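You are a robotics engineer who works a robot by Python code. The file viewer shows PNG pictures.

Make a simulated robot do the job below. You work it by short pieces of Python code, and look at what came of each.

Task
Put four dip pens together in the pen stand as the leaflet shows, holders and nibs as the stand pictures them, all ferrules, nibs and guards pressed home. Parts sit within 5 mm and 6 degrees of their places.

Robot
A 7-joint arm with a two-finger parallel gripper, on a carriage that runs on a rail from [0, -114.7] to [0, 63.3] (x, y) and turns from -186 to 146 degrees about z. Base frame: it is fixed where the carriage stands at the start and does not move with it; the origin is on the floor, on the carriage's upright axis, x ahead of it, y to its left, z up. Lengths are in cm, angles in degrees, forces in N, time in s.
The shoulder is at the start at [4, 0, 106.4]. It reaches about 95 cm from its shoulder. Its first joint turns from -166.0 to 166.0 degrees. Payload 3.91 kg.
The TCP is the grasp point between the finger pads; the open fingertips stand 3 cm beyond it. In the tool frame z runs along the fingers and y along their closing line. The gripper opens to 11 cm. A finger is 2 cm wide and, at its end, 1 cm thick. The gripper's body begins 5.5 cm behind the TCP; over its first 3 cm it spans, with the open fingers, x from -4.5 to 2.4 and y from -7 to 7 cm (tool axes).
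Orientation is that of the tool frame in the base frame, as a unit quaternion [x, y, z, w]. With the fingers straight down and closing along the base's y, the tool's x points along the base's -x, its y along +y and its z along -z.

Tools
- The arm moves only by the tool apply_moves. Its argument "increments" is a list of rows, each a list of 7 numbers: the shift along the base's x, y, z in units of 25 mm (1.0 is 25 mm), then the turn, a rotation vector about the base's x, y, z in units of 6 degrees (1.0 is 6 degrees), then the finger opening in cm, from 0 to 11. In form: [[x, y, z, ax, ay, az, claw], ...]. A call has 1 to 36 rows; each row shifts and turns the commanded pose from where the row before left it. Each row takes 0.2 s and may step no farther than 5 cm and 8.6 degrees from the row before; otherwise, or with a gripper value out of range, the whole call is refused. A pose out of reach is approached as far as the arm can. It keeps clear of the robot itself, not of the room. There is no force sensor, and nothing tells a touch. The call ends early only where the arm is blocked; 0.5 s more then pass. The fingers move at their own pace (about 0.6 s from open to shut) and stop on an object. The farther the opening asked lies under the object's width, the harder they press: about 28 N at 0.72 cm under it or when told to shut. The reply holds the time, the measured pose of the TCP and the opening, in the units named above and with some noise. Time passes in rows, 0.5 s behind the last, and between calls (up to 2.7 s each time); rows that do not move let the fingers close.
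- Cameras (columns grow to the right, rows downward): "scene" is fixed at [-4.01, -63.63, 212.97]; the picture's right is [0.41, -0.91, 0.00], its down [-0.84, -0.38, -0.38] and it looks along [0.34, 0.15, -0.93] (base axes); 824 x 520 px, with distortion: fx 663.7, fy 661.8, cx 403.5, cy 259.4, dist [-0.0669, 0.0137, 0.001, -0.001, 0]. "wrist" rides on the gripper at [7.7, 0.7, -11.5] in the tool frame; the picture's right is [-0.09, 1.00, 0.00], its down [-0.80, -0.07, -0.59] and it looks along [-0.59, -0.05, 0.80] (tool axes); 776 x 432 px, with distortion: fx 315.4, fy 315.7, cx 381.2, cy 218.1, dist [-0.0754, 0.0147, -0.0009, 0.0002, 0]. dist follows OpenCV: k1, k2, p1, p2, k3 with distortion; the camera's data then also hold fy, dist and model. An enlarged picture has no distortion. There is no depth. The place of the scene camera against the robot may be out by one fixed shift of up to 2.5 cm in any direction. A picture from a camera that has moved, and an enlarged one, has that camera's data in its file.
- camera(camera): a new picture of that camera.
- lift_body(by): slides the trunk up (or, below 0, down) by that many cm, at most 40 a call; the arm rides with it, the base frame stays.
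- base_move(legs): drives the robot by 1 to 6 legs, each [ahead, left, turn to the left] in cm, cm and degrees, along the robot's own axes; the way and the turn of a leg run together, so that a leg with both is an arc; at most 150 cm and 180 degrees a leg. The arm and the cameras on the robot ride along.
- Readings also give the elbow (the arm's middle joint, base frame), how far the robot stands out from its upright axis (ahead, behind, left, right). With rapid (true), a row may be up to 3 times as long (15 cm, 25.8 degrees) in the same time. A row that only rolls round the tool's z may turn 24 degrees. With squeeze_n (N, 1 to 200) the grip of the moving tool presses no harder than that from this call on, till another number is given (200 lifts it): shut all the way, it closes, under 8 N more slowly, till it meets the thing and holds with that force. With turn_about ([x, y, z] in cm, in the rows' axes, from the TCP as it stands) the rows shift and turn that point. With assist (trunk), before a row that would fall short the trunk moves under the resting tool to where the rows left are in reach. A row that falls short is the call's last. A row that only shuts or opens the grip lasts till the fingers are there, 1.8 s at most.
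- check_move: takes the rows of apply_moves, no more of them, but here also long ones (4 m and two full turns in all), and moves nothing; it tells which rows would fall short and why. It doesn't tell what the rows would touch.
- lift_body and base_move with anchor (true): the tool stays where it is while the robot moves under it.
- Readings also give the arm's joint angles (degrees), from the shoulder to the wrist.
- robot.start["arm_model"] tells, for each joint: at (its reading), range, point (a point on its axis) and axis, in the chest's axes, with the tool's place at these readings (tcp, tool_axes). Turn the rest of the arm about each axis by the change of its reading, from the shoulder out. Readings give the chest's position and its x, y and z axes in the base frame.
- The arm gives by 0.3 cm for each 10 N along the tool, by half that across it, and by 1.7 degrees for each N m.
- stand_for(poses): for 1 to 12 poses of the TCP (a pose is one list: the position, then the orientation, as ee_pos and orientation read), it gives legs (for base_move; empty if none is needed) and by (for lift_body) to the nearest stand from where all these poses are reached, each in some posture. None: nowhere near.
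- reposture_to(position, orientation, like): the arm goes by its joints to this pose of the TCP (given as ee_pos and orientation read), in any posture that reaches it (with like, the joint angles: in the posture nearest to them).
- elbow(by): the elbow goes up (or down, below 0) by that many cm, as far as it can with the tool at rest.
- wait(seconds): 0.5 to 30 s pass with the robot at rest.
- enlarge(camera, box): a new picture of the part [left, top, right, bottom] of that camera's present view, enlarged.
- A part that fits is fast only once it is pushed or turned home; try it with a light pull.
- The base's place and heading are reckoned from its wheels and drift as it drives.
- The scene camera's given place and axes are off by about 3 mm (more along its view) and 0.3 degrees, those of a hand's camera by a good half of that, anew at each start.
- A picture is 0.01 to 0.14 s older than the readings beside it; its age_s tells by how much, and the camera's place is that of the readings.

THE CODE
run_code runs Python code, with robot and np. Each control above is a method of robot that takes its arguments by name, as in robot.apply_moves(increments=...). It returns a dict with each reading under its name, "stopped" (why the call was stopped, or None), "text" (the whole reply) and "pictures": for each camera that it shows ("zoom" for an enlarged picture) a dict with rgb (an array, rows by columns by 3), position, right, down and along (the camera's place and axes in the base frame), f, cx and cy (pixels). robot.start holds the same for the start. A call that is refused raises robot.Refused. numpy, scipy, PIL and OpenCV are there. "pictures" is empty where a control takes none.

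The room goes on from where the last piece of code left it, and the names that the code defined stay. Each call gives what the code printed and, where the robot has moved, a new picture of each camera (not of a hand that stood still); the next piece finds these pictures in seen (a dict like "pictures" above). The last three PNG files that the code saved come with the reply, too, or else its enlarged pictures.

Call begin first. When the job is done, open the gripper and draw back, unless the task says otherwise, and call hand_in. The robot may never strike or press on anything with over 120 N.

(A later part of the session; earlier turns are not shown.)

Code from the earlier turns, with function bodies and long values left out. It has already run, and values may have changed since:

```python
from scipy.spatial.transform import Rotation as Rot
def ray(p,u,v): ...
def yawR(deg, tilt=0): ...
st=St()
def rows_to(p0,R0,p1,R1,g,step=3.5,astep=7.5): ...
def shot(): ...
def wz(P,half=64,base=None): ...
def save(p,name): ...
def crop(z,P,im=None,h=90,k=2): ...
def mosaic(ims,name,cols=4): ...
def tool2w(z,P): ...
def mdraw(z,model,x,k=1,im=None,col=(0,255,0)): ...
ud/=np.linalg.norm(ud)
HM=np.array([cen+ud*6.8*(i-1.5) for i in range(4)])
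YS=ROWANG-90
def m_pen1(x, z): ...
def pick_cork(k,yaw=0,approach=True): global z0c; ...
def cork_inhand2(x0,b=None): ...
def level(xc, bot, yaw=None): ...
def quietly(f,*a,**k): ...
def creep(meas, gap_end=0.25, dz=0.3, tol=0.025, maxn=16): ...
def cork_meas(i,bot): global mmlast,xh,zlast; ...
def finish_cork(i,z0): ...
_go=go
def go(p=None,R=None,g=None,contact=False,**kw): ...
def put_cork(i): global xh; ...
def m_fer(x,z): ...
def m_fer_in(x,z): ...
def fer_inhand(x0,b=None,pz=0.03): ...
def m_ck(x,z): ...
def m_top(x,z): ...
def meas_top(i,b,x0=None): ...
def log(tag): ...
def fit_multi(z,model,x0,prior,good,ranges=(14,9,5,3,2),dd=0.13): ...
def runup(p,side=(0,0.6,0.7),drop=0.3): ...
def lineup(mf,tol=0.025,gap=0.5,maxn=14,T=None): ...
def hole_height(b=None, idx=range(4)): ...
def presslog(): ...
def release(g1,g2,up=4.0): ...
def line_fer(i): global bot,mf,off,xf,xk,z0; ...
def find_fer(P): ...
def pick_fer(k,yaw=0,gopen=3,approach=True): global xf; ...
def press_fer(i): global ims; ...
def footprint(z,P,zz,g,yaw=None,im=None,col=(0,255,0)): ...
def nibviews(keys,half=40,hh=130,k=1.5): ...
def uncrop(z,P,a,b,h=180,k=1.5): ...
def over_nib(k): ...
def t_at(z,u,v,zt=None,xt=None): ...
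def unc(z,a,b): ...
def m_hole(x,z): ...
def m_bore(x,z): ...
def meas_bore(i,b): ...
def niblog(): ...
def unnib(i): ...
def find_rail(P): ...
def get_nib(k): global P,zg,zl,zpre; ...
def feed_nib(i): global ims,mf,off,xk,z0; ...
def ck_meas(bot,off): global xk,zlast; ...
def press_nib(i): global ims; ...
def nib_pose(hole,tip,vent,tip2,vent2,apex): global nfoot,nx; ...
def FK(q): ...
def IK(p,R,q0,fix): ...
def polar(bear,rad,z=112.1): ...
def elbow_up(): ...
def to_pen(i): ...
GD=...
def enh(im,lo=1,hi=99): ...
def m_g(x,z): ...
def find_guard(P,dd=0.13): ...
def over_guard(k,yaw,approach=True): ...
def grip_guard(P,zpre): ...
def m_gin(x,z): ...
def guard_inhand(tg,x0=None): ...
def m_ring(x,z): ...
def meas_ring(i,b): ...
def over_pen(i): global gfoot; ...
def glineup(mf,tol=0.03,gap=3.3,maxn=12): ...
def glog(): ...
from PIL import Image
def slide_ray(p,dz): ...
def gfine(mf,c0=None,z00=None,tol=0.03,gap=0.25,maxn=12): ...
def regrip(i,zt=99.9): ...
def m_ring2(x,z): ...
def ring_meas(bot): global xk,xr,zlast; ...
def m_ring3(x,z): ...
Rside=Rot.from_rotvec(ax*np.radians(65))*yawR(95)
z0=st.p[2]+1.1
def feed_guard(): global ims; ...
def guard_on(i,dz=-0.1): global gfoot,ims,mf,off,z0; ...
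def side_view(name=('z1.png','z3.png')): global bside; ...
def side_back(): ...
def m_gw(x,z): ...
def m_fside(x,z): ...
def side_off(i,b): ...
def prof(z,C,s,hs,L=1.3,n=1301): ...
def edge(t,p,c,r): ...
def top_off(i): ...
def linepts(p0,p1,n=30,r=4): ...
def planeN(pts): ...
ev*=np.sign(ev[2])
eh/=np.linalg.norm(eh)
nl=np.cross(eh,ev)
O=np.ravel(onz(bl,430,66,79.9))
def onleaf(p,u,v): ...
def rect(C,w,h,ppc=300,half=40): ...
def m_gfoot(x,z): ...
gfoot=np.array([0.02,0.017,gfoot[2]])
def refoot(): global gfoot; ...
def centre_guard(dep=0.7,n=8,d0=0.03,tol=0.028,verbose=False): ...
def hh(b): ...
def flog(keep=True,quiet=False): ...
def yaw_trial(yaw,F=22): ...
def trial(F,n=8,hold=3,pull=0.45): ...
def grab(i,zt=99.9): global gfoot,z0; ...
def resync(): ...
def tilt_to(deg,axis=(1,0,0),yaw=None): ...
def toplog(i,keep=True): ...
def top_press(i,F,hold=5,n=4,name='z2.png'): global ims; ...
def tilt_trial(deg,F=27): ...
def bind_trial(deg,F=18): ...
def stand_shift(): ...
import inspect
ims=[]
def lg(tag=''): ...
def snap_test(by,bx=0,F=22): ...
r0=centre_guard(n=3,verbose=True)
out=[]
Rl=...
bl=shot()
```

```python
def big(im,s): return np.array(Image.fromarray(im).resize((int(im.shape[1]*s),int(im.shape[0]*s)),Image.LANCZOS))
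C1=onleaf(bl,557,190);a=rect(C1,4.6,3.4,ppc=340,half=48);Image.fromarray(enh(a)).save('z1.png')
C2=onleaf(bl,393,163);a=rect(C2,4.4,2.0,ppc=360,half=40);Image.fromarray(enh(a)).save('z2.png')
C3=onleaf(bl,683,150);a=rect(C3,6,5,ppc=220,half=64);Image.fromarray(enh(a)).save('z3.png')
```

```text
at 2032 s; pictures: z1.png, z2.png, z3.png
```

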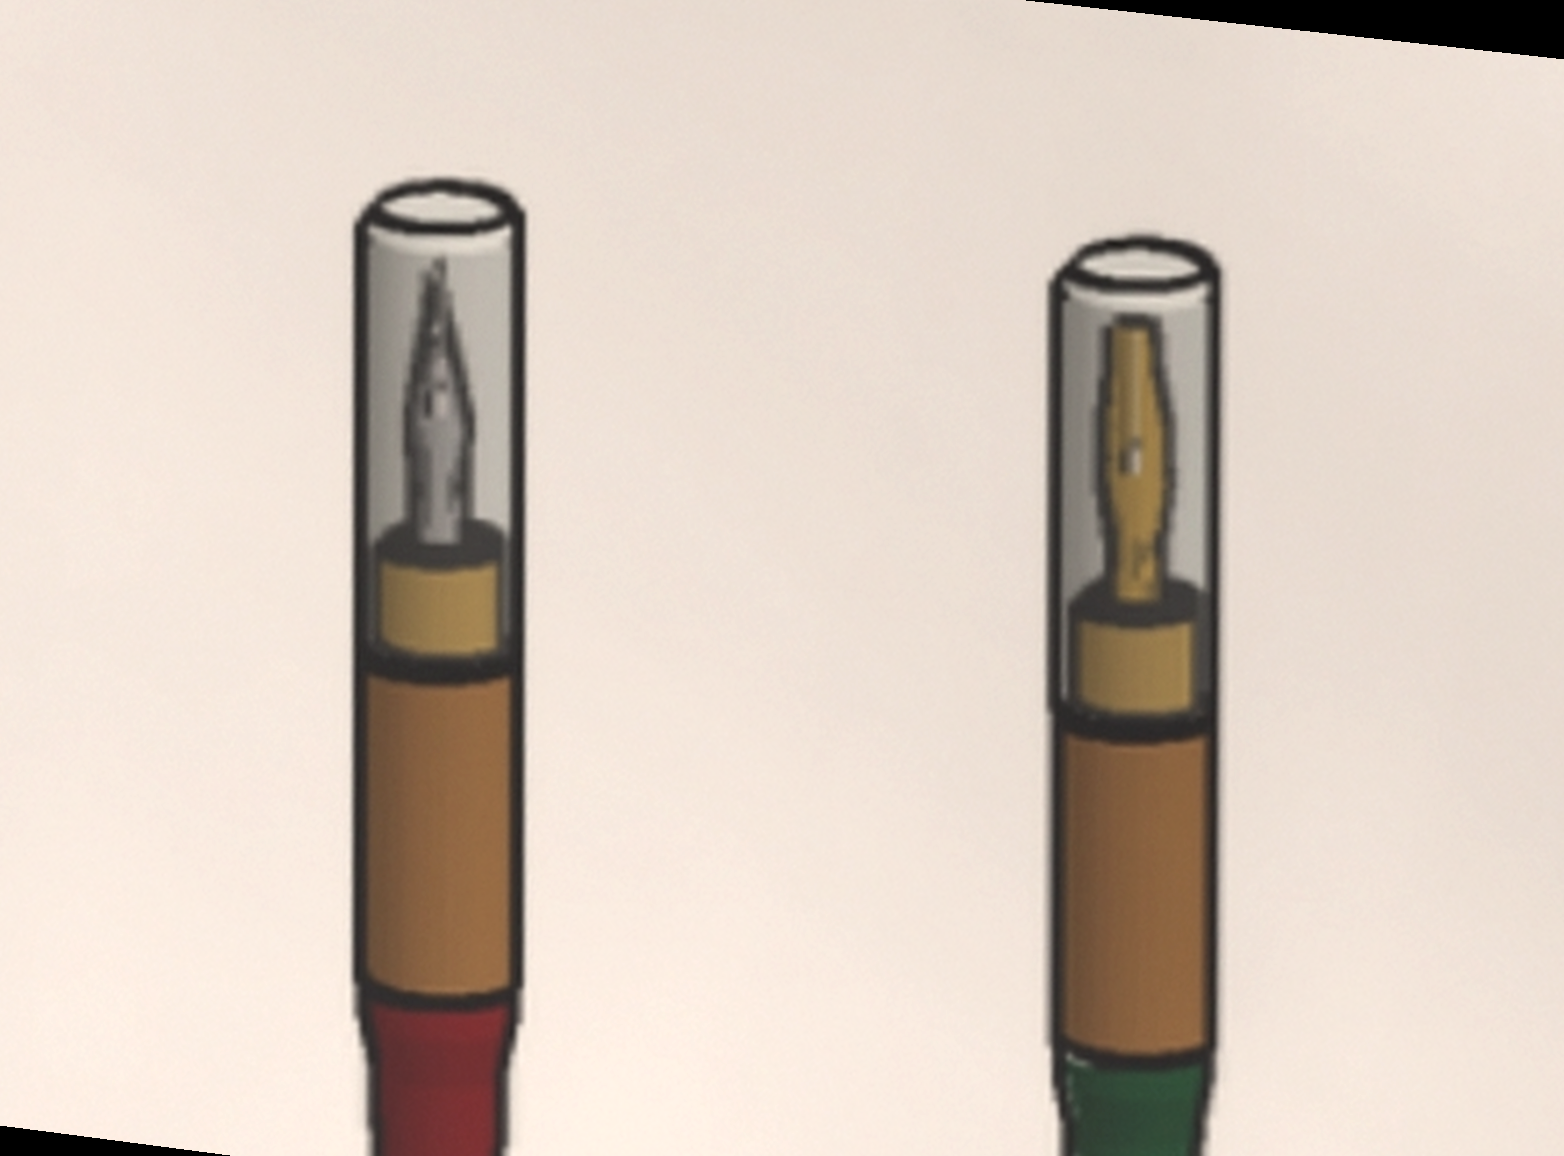

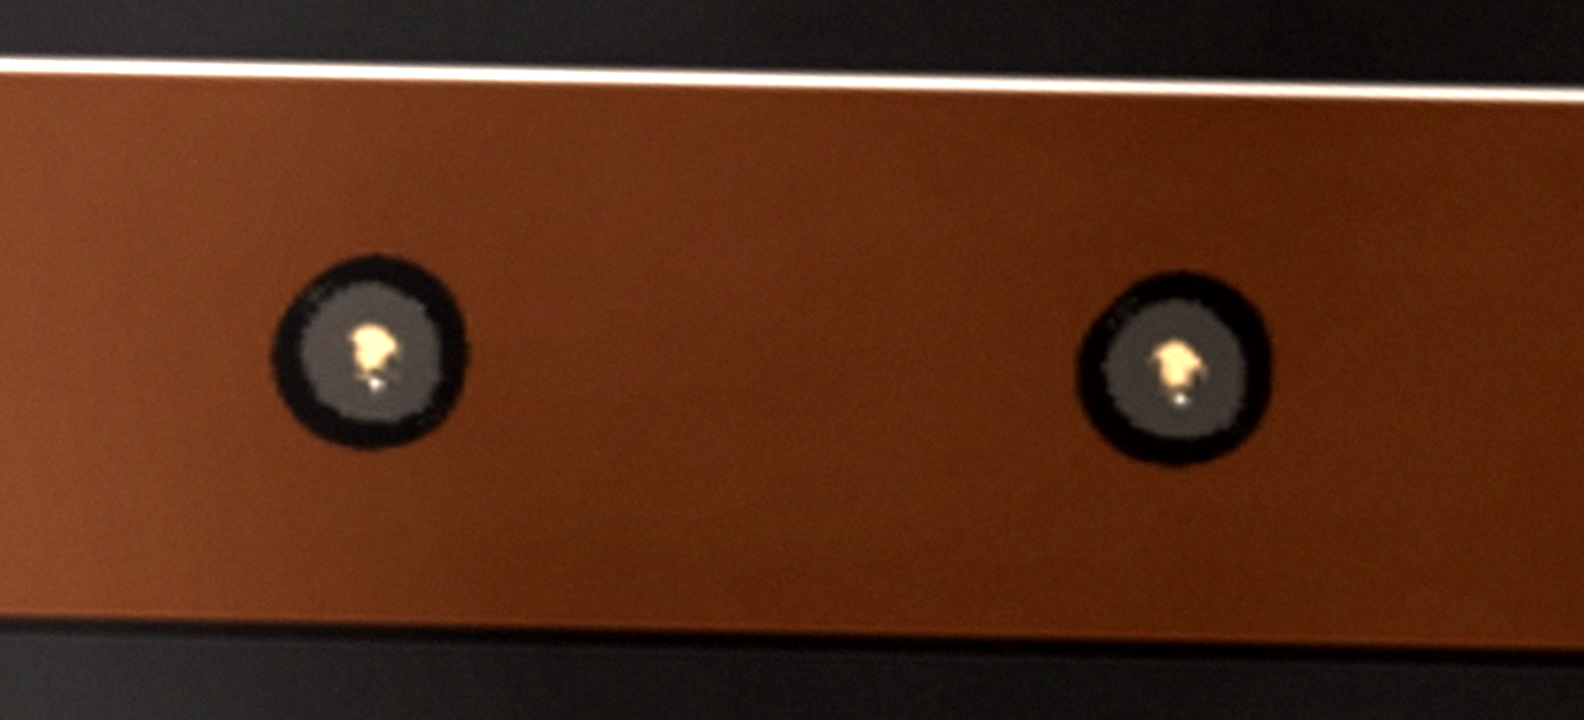

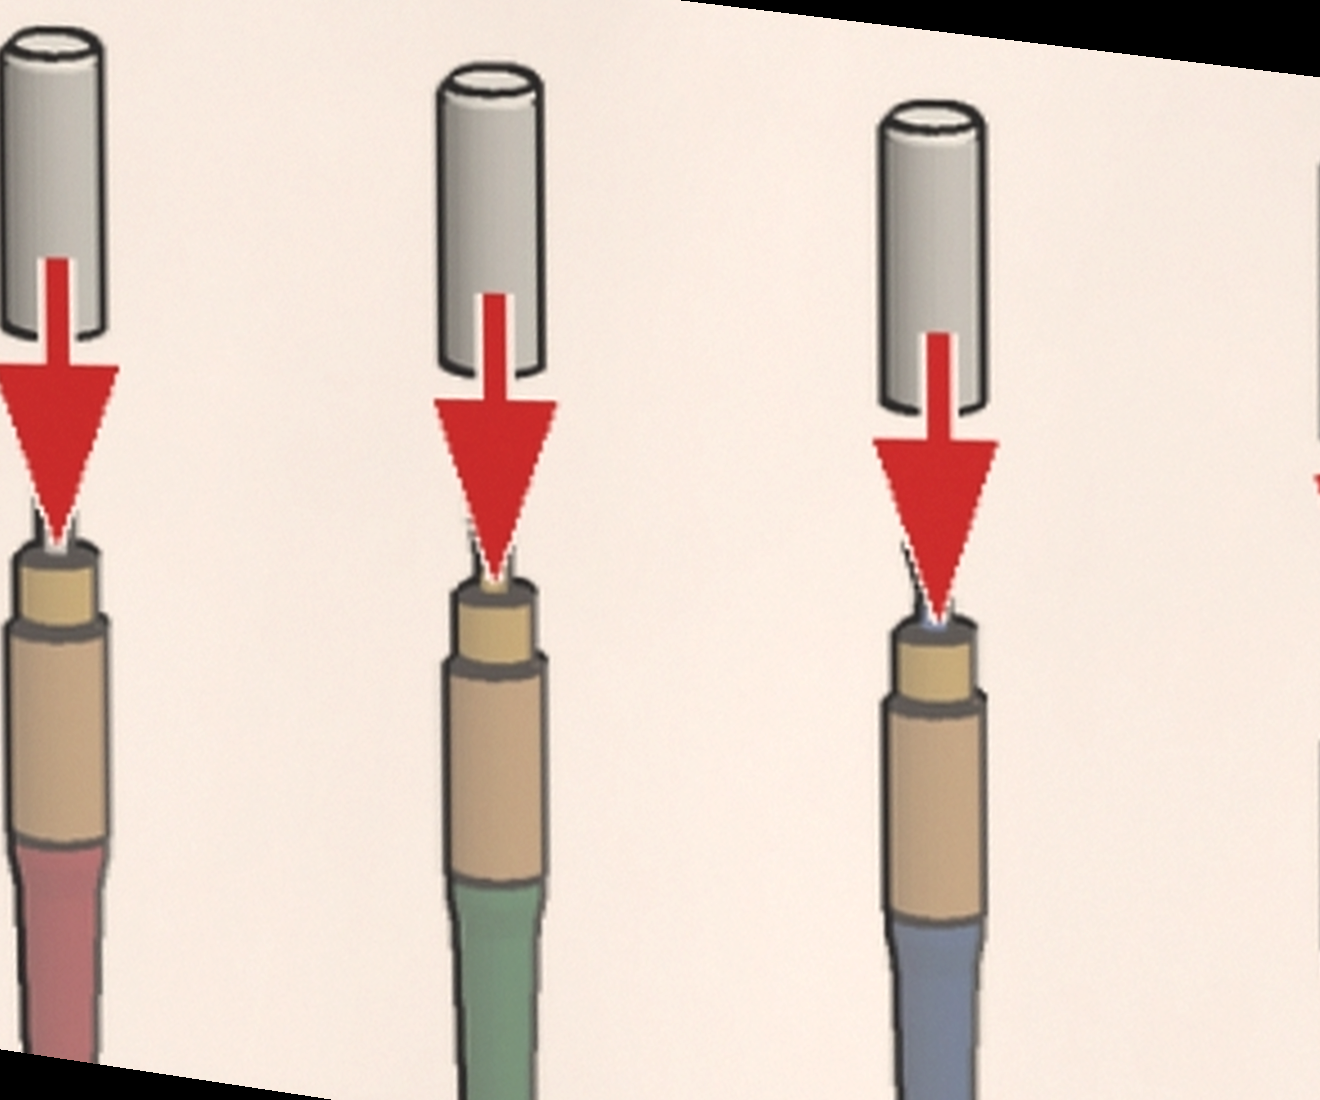

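```python
go([59,-42,97],step=2,quiet=True);go([52,-42,108],step=2.5,quiet=True);go([45,-44,108],yawR(YS),g=3.4,hold=1)
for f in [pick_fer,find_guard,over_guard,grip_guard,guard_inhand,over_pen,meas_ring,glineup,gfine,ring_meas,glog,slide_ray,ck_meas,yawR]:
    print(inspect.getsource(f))
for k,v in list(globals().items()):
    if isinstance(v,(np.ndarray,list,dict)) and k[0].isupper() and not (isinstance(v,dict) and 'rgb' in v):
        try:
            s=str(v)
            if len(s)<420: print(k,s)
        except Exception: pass
```

```text
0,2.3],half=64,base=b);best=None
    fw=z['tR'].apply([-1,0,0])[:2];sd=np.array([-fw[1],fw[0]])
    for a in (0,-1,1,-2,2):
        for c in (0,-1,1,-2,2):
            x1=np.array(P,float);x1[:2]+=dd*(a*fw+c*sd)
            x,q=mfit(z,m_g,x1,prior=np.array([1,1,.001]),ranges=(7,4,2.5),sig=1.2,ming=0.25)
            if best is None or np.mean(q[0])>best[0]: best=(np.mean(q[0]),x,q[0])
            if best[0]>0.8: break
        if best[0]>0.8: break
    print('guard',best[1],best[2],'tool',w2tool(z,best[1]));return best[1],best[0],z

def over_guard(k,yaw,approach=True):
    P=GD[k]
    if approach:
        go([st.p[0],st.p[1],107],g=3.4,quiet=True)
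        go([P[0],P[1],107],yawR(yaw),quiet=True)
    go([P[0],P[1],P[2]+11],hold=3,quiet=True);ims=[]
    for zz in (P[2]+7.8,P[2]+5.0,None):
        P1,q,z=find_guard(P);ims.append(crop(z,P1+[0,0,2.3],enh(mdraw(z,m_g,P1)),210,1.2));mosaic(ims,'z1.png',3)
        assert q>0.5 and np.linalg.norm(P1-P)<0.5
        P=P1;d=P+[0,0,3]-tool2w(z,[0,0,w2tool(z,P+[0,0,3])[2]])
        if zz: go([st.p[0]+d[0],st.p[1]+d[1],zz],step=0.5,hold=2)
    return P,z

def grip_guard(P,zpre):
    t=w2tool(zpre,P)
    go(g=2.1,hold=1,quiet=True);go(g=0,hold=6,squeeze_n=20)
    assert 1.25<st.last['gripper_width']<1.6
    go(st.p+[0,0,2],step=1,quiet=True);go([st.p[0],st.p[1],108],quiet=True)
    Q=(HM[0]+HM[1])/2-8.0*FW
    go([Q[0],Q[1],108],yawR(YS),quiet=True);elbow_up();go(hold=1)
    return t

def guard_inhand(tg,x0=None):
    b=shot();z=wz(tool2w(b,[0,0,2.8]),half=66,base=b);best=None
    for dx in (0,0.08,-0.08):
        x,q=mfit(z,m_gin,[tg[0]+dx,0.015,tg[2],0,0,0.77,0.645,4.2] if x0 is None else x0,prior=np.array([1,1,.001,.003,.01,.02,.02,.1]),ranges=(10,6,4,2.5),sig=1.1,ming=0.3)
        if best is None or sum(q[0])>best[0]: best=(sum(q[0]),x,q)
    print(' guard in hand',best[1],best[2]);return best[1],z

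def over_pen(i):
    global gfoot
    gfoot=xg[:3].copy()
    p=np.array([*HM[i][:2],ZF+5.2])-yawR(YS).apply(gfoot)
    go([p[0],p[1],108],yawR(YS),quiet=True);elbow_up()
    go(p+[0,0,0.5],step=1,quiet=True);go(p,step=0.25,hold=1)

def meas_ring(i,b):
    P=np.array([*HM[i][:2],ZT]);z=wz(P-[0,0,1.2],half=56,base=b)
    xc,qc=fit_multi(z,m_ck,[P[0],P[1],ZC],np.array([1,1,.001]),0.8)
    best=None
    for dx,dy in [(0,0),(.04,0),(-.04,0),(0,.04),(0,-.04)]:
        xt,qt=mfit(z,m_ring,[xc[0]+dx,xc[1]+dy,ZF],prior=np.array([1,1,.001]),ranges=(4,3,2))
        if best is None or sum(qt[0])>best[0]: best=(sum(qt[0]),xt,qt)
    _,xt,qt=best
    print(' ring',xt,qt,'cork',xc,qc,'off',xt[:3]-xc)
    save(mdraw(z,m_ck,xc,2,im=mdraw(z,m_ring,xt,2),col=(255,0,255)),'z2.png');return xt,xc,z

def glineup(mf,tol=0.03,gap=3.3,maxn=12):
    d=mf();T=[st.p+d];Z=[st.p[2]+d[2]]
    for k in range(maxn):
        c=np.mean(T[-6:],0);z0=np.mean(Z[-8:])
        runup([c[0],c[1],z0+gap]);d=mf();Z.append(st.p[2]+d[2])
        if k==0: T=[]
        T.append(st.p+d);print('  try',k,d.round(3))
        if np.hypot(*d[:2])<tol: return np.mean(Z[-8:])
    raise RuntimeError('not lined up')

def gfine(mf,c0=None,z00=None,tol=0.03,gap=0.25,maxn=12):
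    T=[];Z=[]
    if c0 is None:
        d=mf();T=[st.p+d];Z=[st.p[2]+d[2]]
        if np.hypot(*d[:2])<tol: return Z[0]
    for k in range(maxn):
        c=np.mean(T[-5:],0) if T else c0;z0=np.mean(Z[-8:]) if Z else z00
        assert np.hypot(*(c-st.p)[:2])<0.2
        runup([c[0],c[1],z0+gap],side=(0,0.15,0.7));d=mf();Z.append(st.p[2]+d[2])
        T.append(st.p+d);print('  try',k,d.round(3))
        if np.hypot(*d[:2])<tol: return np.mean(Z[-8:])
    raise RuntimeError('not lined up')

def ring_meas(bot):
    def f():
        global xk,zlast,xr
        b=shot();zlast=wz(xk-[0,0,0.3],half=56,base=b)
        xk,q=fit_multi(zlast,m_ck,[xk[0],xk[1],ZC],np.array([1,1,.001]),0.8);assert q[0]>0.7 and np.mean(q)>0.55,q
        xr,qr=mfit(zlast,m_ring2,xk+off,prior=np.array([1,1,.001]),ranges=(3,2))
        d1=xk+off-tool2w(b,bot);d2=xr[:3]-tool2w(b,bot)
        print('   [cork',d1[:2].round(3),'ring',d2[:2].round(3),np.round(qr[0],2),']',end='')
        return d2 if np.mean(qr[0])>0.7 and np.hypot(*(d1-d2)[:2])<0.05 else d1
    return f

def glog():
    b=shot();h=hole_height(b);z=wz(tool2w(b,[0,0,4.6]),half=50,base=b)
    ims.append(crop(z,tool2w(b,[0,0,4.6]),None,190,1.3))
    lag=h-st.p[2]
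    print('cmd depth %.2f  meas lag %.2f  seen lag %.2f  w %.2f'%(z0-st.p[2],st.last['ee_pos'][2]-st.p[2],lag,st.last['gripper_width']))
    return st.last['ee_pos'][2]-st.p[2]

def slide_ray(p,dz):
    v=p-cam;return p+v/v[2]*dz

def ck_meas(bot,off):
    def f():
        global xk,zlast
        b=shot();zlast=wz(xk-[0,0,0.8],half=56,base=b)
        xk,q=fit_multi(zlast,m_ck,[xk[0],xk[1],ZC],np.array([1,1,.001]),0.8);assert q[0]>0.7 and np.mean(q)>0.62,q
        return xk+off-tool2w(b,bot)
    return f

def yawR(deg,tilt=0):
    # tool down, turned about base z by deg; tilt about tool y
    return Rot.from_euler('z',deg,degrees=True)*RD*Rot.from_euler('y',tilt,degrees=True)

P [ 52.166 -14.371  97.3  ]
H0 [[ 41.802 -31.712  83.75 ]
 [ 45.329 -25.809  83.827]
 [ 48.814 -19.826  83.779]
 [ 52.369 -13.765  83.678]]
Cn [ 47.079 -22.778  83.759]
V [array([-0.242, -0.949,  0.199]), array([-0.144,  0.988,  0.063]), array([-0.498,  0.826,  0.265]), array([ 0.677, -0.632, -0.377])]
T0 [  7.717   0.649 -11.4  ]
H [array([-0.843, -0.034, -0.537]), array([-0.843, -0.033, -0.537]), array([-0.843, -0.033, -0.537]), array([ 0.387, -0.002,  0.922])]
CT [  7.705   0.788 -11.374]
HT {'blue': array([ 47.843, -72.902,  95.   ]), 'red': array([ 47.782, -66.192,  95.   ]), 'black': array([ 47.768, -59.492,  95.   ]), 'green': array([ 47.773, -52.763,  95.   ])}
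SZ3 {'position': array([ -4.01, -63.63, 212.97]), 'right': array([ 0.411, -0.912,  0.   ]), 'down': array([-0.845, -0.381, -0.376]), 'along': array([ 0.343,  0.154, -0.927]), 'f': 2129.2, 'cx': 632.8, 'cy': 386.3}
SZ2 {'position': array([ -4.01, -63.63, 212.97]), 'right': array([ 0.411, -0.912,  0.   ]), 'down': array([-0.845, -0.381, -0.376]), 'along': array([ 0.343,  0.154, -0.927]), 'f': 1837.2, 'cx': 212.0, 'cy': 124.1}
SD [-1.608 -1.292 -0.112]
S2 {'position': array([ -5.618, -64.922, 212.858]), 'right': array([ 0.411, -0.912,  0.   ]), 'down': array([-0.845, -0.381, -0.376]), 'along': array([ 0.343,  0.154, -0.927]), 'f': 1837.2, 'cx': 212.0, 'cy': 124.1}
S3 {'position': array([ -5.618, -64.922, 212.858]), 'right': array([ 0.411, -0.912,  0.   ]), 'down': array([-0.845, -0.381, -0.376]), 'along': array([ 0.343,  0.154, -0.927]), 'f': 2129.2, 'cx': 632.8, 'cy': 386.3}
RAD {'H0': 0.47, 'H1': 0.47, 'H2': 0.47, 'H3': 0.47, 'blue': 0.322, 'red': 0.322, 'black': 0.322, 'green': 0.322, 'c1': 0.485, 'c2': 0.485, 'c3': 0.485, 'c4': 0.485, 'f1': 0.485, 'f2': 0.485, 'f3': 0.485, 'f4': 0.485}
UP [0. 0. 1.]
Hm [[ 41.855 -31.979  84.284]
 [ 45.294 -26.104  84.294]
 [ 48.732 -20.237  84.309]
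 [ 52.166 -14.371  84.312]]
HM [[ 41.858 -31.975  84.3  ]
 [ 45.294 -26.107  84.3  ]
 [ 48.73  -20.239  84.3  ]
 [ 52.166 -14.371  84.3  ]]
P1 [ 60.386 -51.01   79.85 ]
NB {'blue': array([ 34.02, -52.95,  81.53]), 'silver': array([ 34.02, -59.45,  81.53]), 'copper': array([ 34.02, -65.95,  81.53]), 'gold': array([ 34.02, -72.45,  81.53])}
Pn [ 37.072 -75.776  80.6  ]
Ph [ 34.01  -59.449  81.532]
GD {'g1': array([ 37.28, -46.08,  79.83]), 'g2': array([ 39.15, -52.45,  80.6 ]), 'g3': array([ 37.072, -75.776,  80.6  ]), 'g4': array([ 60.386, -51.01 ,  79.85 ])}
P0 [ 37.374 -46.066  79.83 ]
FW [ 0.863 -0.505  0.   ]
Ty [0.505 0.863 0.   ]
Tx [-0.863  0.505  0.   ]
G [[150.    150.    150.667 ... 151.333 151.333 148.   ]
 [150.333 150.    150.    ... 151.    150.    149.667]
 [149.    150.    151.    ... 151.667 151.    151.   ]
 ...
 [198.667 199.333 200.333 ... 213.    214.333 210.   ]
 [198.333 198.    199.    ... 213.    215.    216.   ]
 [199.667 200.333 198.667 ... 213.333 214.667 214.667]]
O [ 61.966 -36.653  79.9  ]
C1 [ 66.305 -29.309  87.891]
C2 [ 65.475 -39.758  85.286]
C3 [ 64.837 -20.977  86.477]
at 2036 s; pictures: scene, wrist
```

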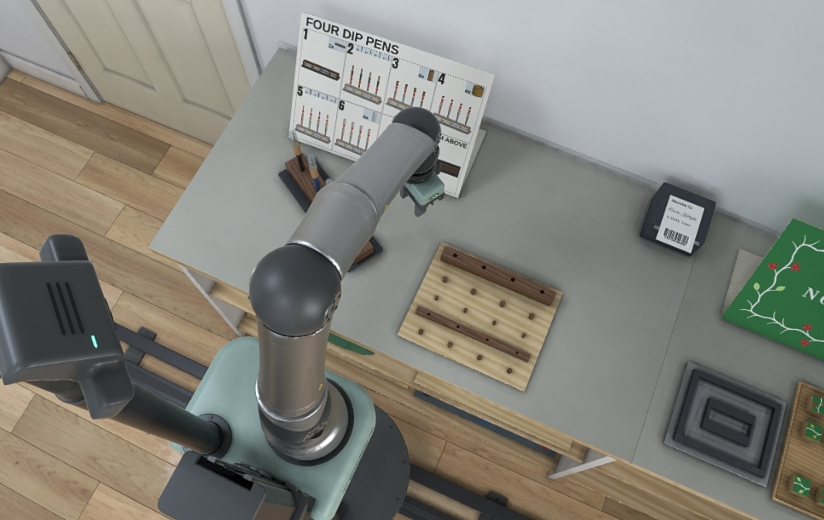

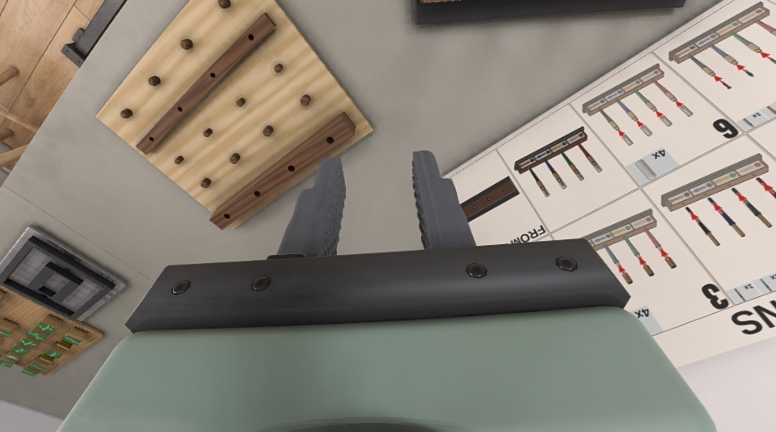

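```python
def take_off(i):
    global ims
    ims=[]
    go([st.p[0],st.p[1],108],quiet=True);go([HM[i][0],HM[i][1],108],yawR(YS),quiet=True);elbow_up()
    for k in range(3): go(hold=1,quiet=True)
    grab(i)
    r=centre_guard(dep=0.5,n=2)
    _go(st.p+[0,0,1.0],step=0.2,quiet=True);_go(st.p+[0,0,3.7],step=0.5,hold=1,quiet=True)
    b=shot();save(wz(np.array([*HM[i][:2],97.5]),half=80,base=b),'z1.png')
    print(gfoot,st.p,st.last['gripper_width'])
take_off(0)
```

```text
elbow [15.8, 4.5, 31.7, 117.4, -2.9, 58.5, 47.7] [10.6, -41.31, 143.83]
[ 41.844 -31.99   95.   ] [1.0, 0.9, 0.86] [ 0.035 -0.087  0.   ]
[ 41.887 -31.945  95.   ] [1.0, 0.95, 0.93] [-0.01   0.072  1.971]
t 2045.9 pos [41.79, -31.97, 100.03] err [-0.08  0.07  0.11] aerr [-0.02 -0.18 -0.12] w 1.37 stop None
gfoot [0.008 0.026 4.975 0.758] [[0.5, 1.0]]
cmd 0.61  seen depth 0.56 lag 0.05 | ring: app.depth 0.66 (diff 0.11) y 0.017 q 3.0
[0.008 0.026 4.975] [ 41.896 -32.034 105.185] 1.34
at 2054 s; pictures: scene, wrist, z2.png, z1.png
```

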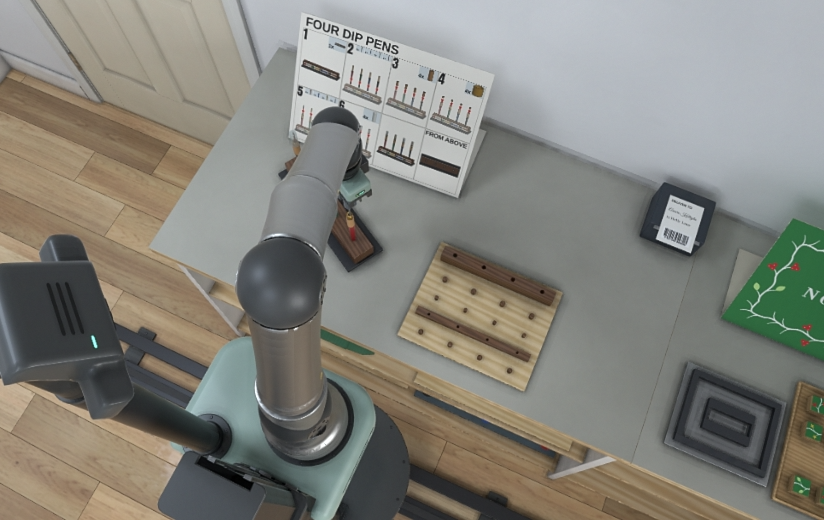

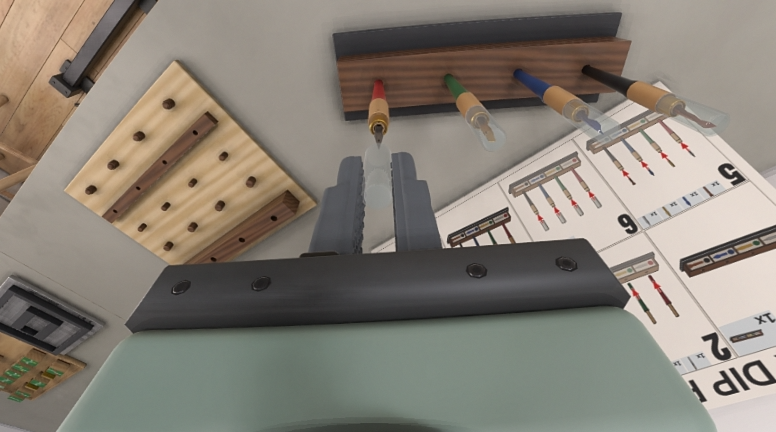

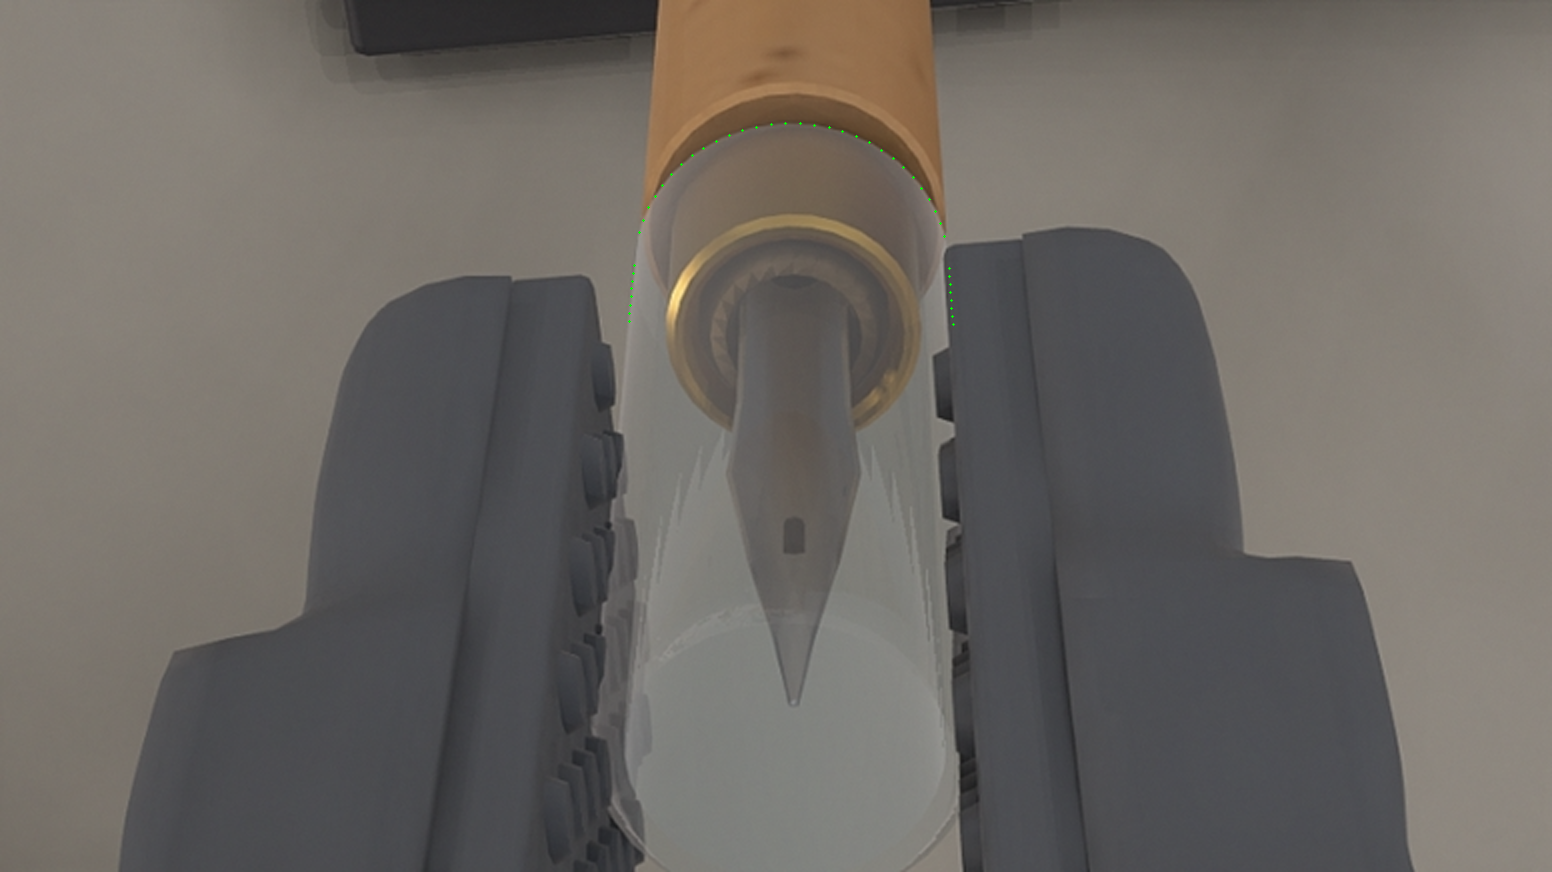

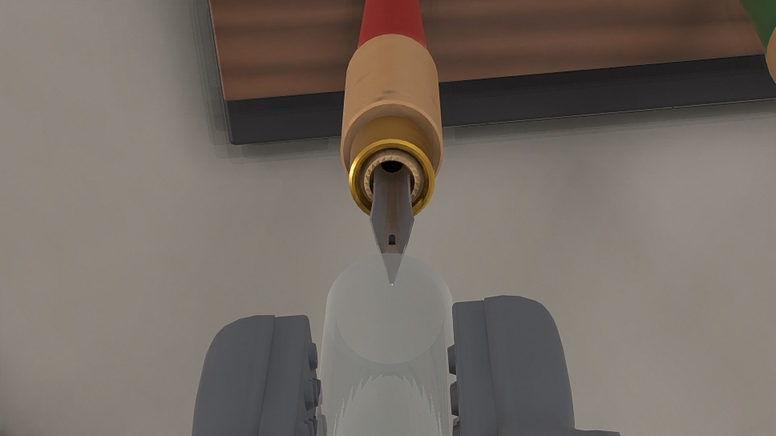

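```python
b=shot();z=wz(np.array([*HM[0][:2],97.0]),half=30,base=b);Image.fromarray(big(enh(z['rgb']),2)).save('z1.png')
gpark=gfoot.copy()
PK=np.array([37.3,-45.5,79.83])
go([st.p[0],st.p[1],108],quiet=True);go([PK[0],PK[1],108],quiet=True)
zt=PK[2]+gpark[2]
rows=rows_to(st.p,st.R,np.array([PK[0],PK[1],zt]),st.R,0,3.5,7.5)
print(robot.check_move(increments=[[float(x) for x in w] for w in rows])['text'][:400])
go([PK[0],PK[1],zt+4],step=2.5,hold=1)
```

```text
every row is in reach
t 2057.8 pos [37.15, -45.5, 88.78] err [-0.15  0.   -0.03] aerr [-0.04  0.19 -0.  ] w 1.34 stop None
at 2058 s; pictures: scene, wrist, z1.png
```

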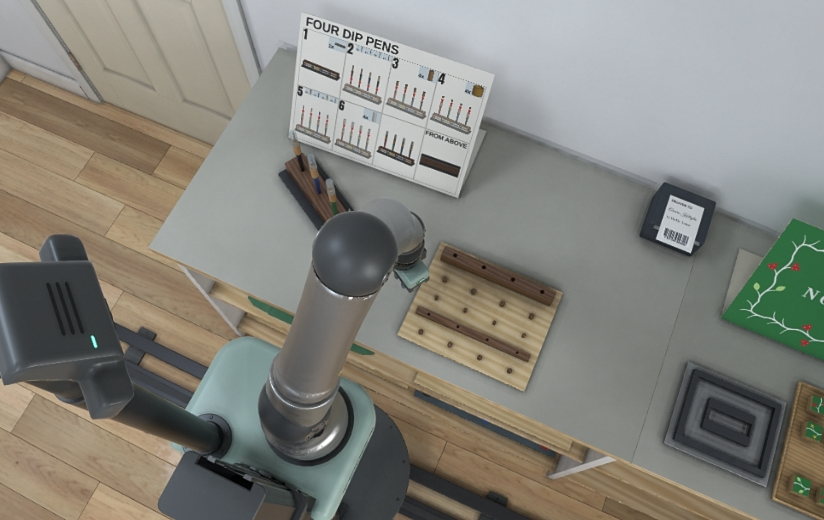

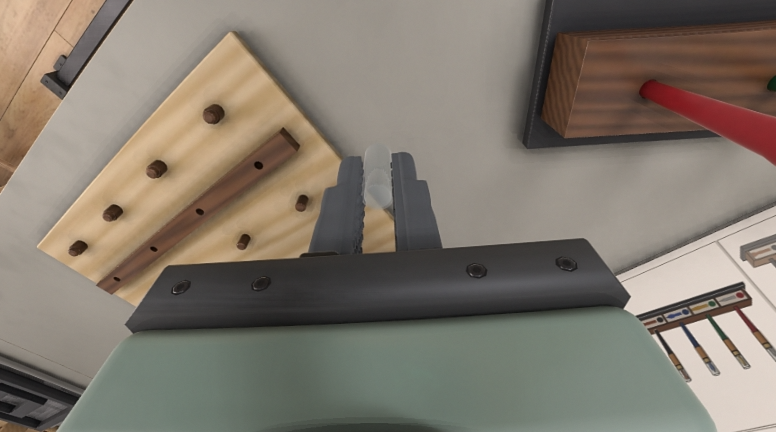

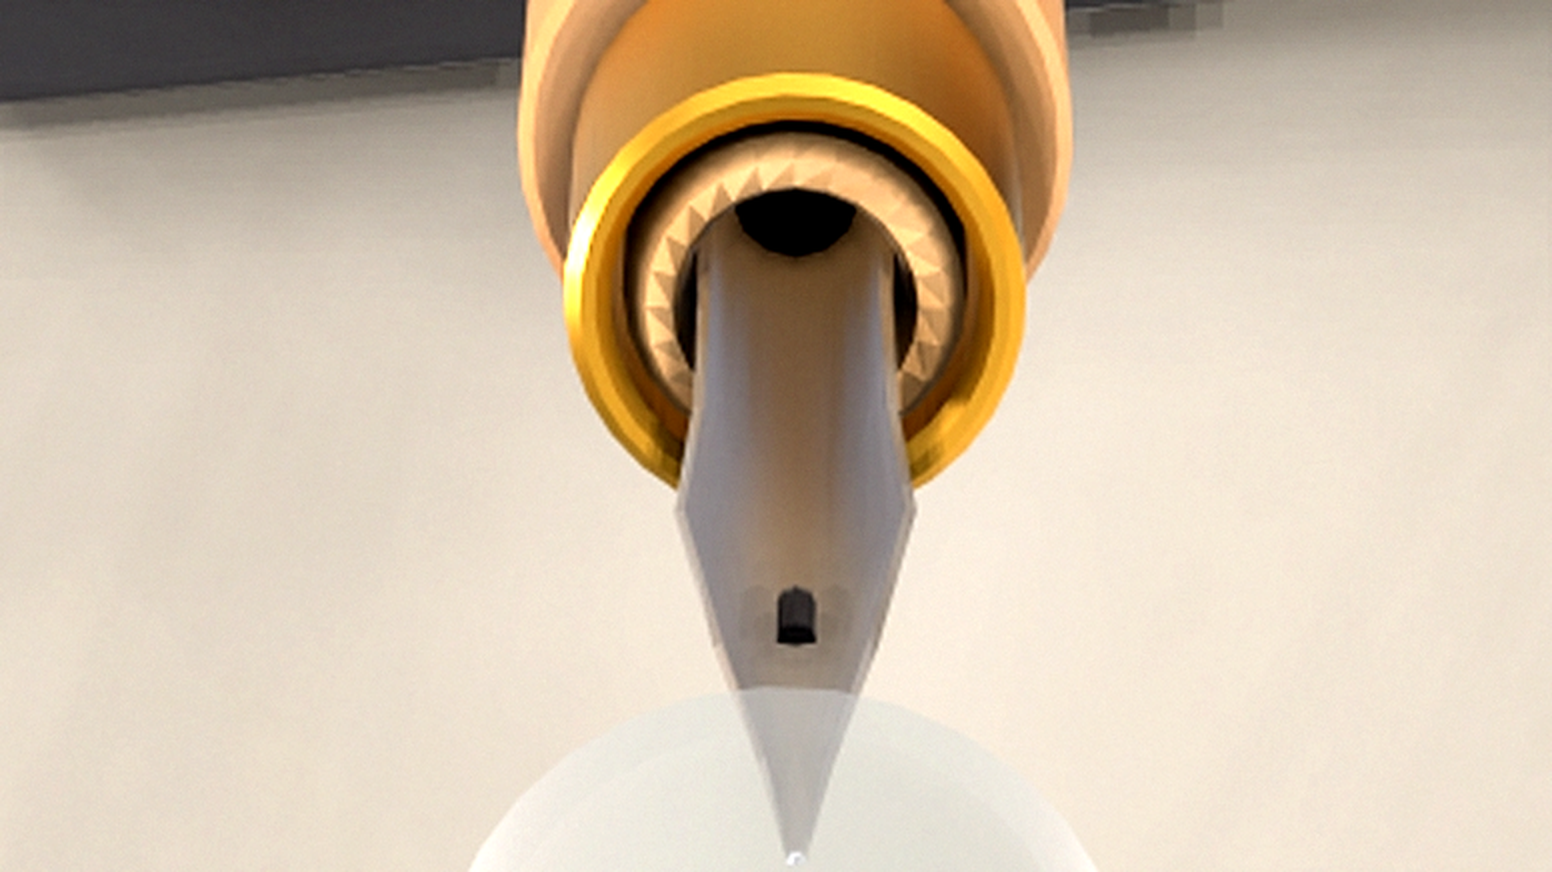

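```python
def onz(p,u,v,zz):
    r=np.ravel(ray(p,u,v));return p['position']+r*(zz-p['position'][2])/r[2]
A=onz(z,340,256,97.3);B=onz(z,457.5,256,97.3);d=B-A
print('nib width %.2f yaw err %.1f'%(np.linalg.norm(d),np.degrees(np.arctan2(d[1],d[0])-np.arctan2(ud[1],ud[0]))))
go([PK[0],PK[1],zt+0.6],step=1,hold=1,quiet=True)
for k in range(3): go(hold=1,quiet=True)
ims=[]
for dz in (0.3,0.1,-0.1):
    _go([st.p[0],st.p[1],zt+dz],step=0.1,hold=1,quiet=True)
    print(dz,np.round(np.mean([np.array(robot.wait(seconds=0.5)['ee_pos'])-st.p for k in range(5)],0),2))
    b=shot();ims.append(crop(wz(tool2w(b,gpark),half=48,base=b),tool2w(b,gpark),None,190,1.3))
mosaic(ims,'z1.png',3)
```

```text
nib width 0.58 yaw err -5.0
0.3 [ 0.1  -0.01  0.06]
0.1 [-0.13 -0.06 -0.02]
-0.1 [-0.13  0.    0.18]
at 2070 s; pictures: scene, wrist, z1.png
```

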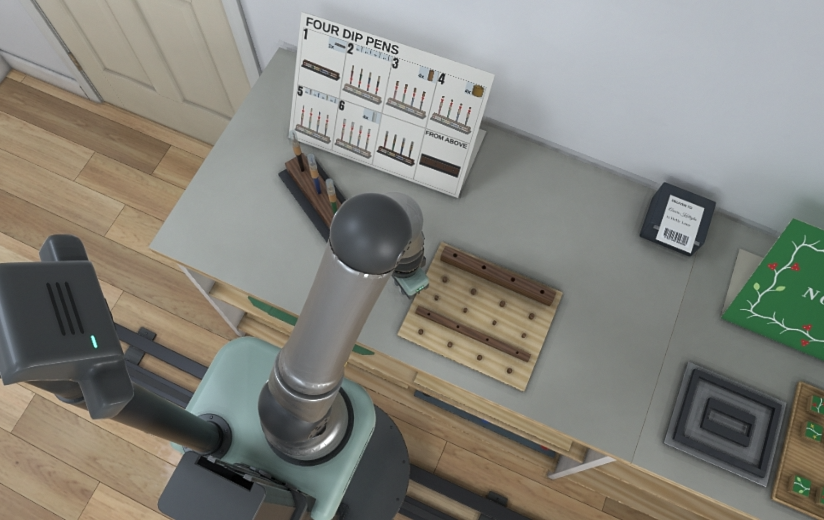

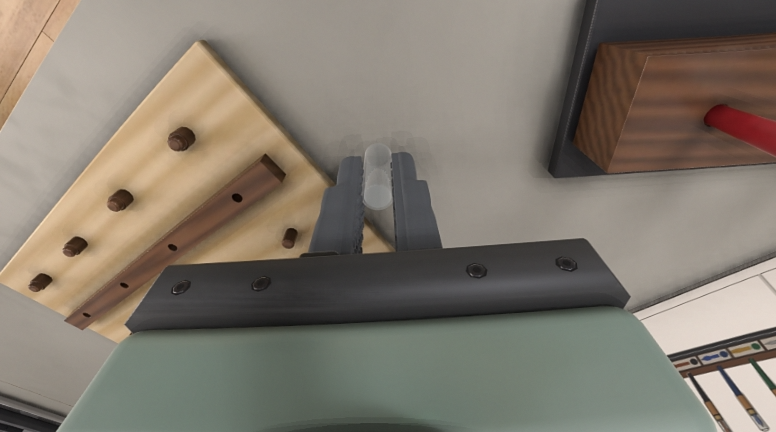

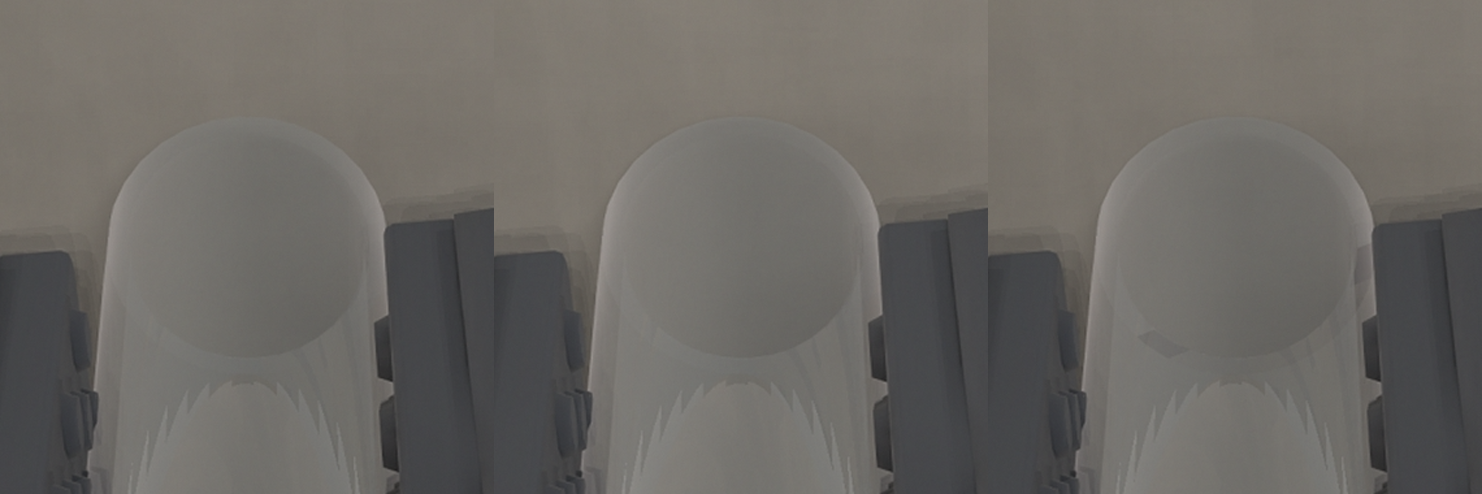

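```python
go(g=1.9,hold=3,quiet=True,contact=True,squeeze_n=12);go(g=3.4,hold=1,quiet=True)
pk_tcp=st.p.copy()
go(st.p+[0,0,3.5],step=0.7,hold=1,quiet=True)
PK=np.array([*tool2w(b,gpark)[:2],79.83])
P1,q,z=find_guard(PK);GD['pk']=P1;save(enh(mdraw(z,m_g,P1)),'z3.png');assert q>0.5
take_off(1)
b=shot();zn=wz(np.array([*HM[1][:2],97.3]),half=34,base=b);Image.fromarray(big(enh(zn['rgb']),2)).save('z1.png')
```

```text
guard [ 37.293 -45.584  79.83 ] [0.77, 0.38, 0.38, 0.5] tool [-0.095 -0.055  8.373]
   elbow [13.5, 13.6, 39.5, 108.8, -10.0, 61.2, 60.5] [16.17, -42.27, 142.44]
[ 45.339 -26.105  95.   ] [0.97, 0.95, 0.5] [ 0.112 -0.08   0.   ]
[ 45.255 -26.113  95.   ] [1.0, 0.95, 0.36] [0.075 0.045 1.942]
t 2085.6 pos [45.23, -26.19, 99.99] err [-0.14 -0.01  0.08] aerr [-0.14  0.04 -0.09] w 1.41 stop None
gfoot [0.045 0.007 4.946 0.754] [[1.0, 0.53]]
cmd 0.59  seen depth 0.64 lag -0.05 | ring: app.depth 0.60 (diff -0.04) y 0.026 q 3.0
[0.045 0.007 4.946] [ 45.364 -26.149 105.156] 1.38
at 2093 s; pictures: scene, wrist, z3.png, z2.png, z1.png
```

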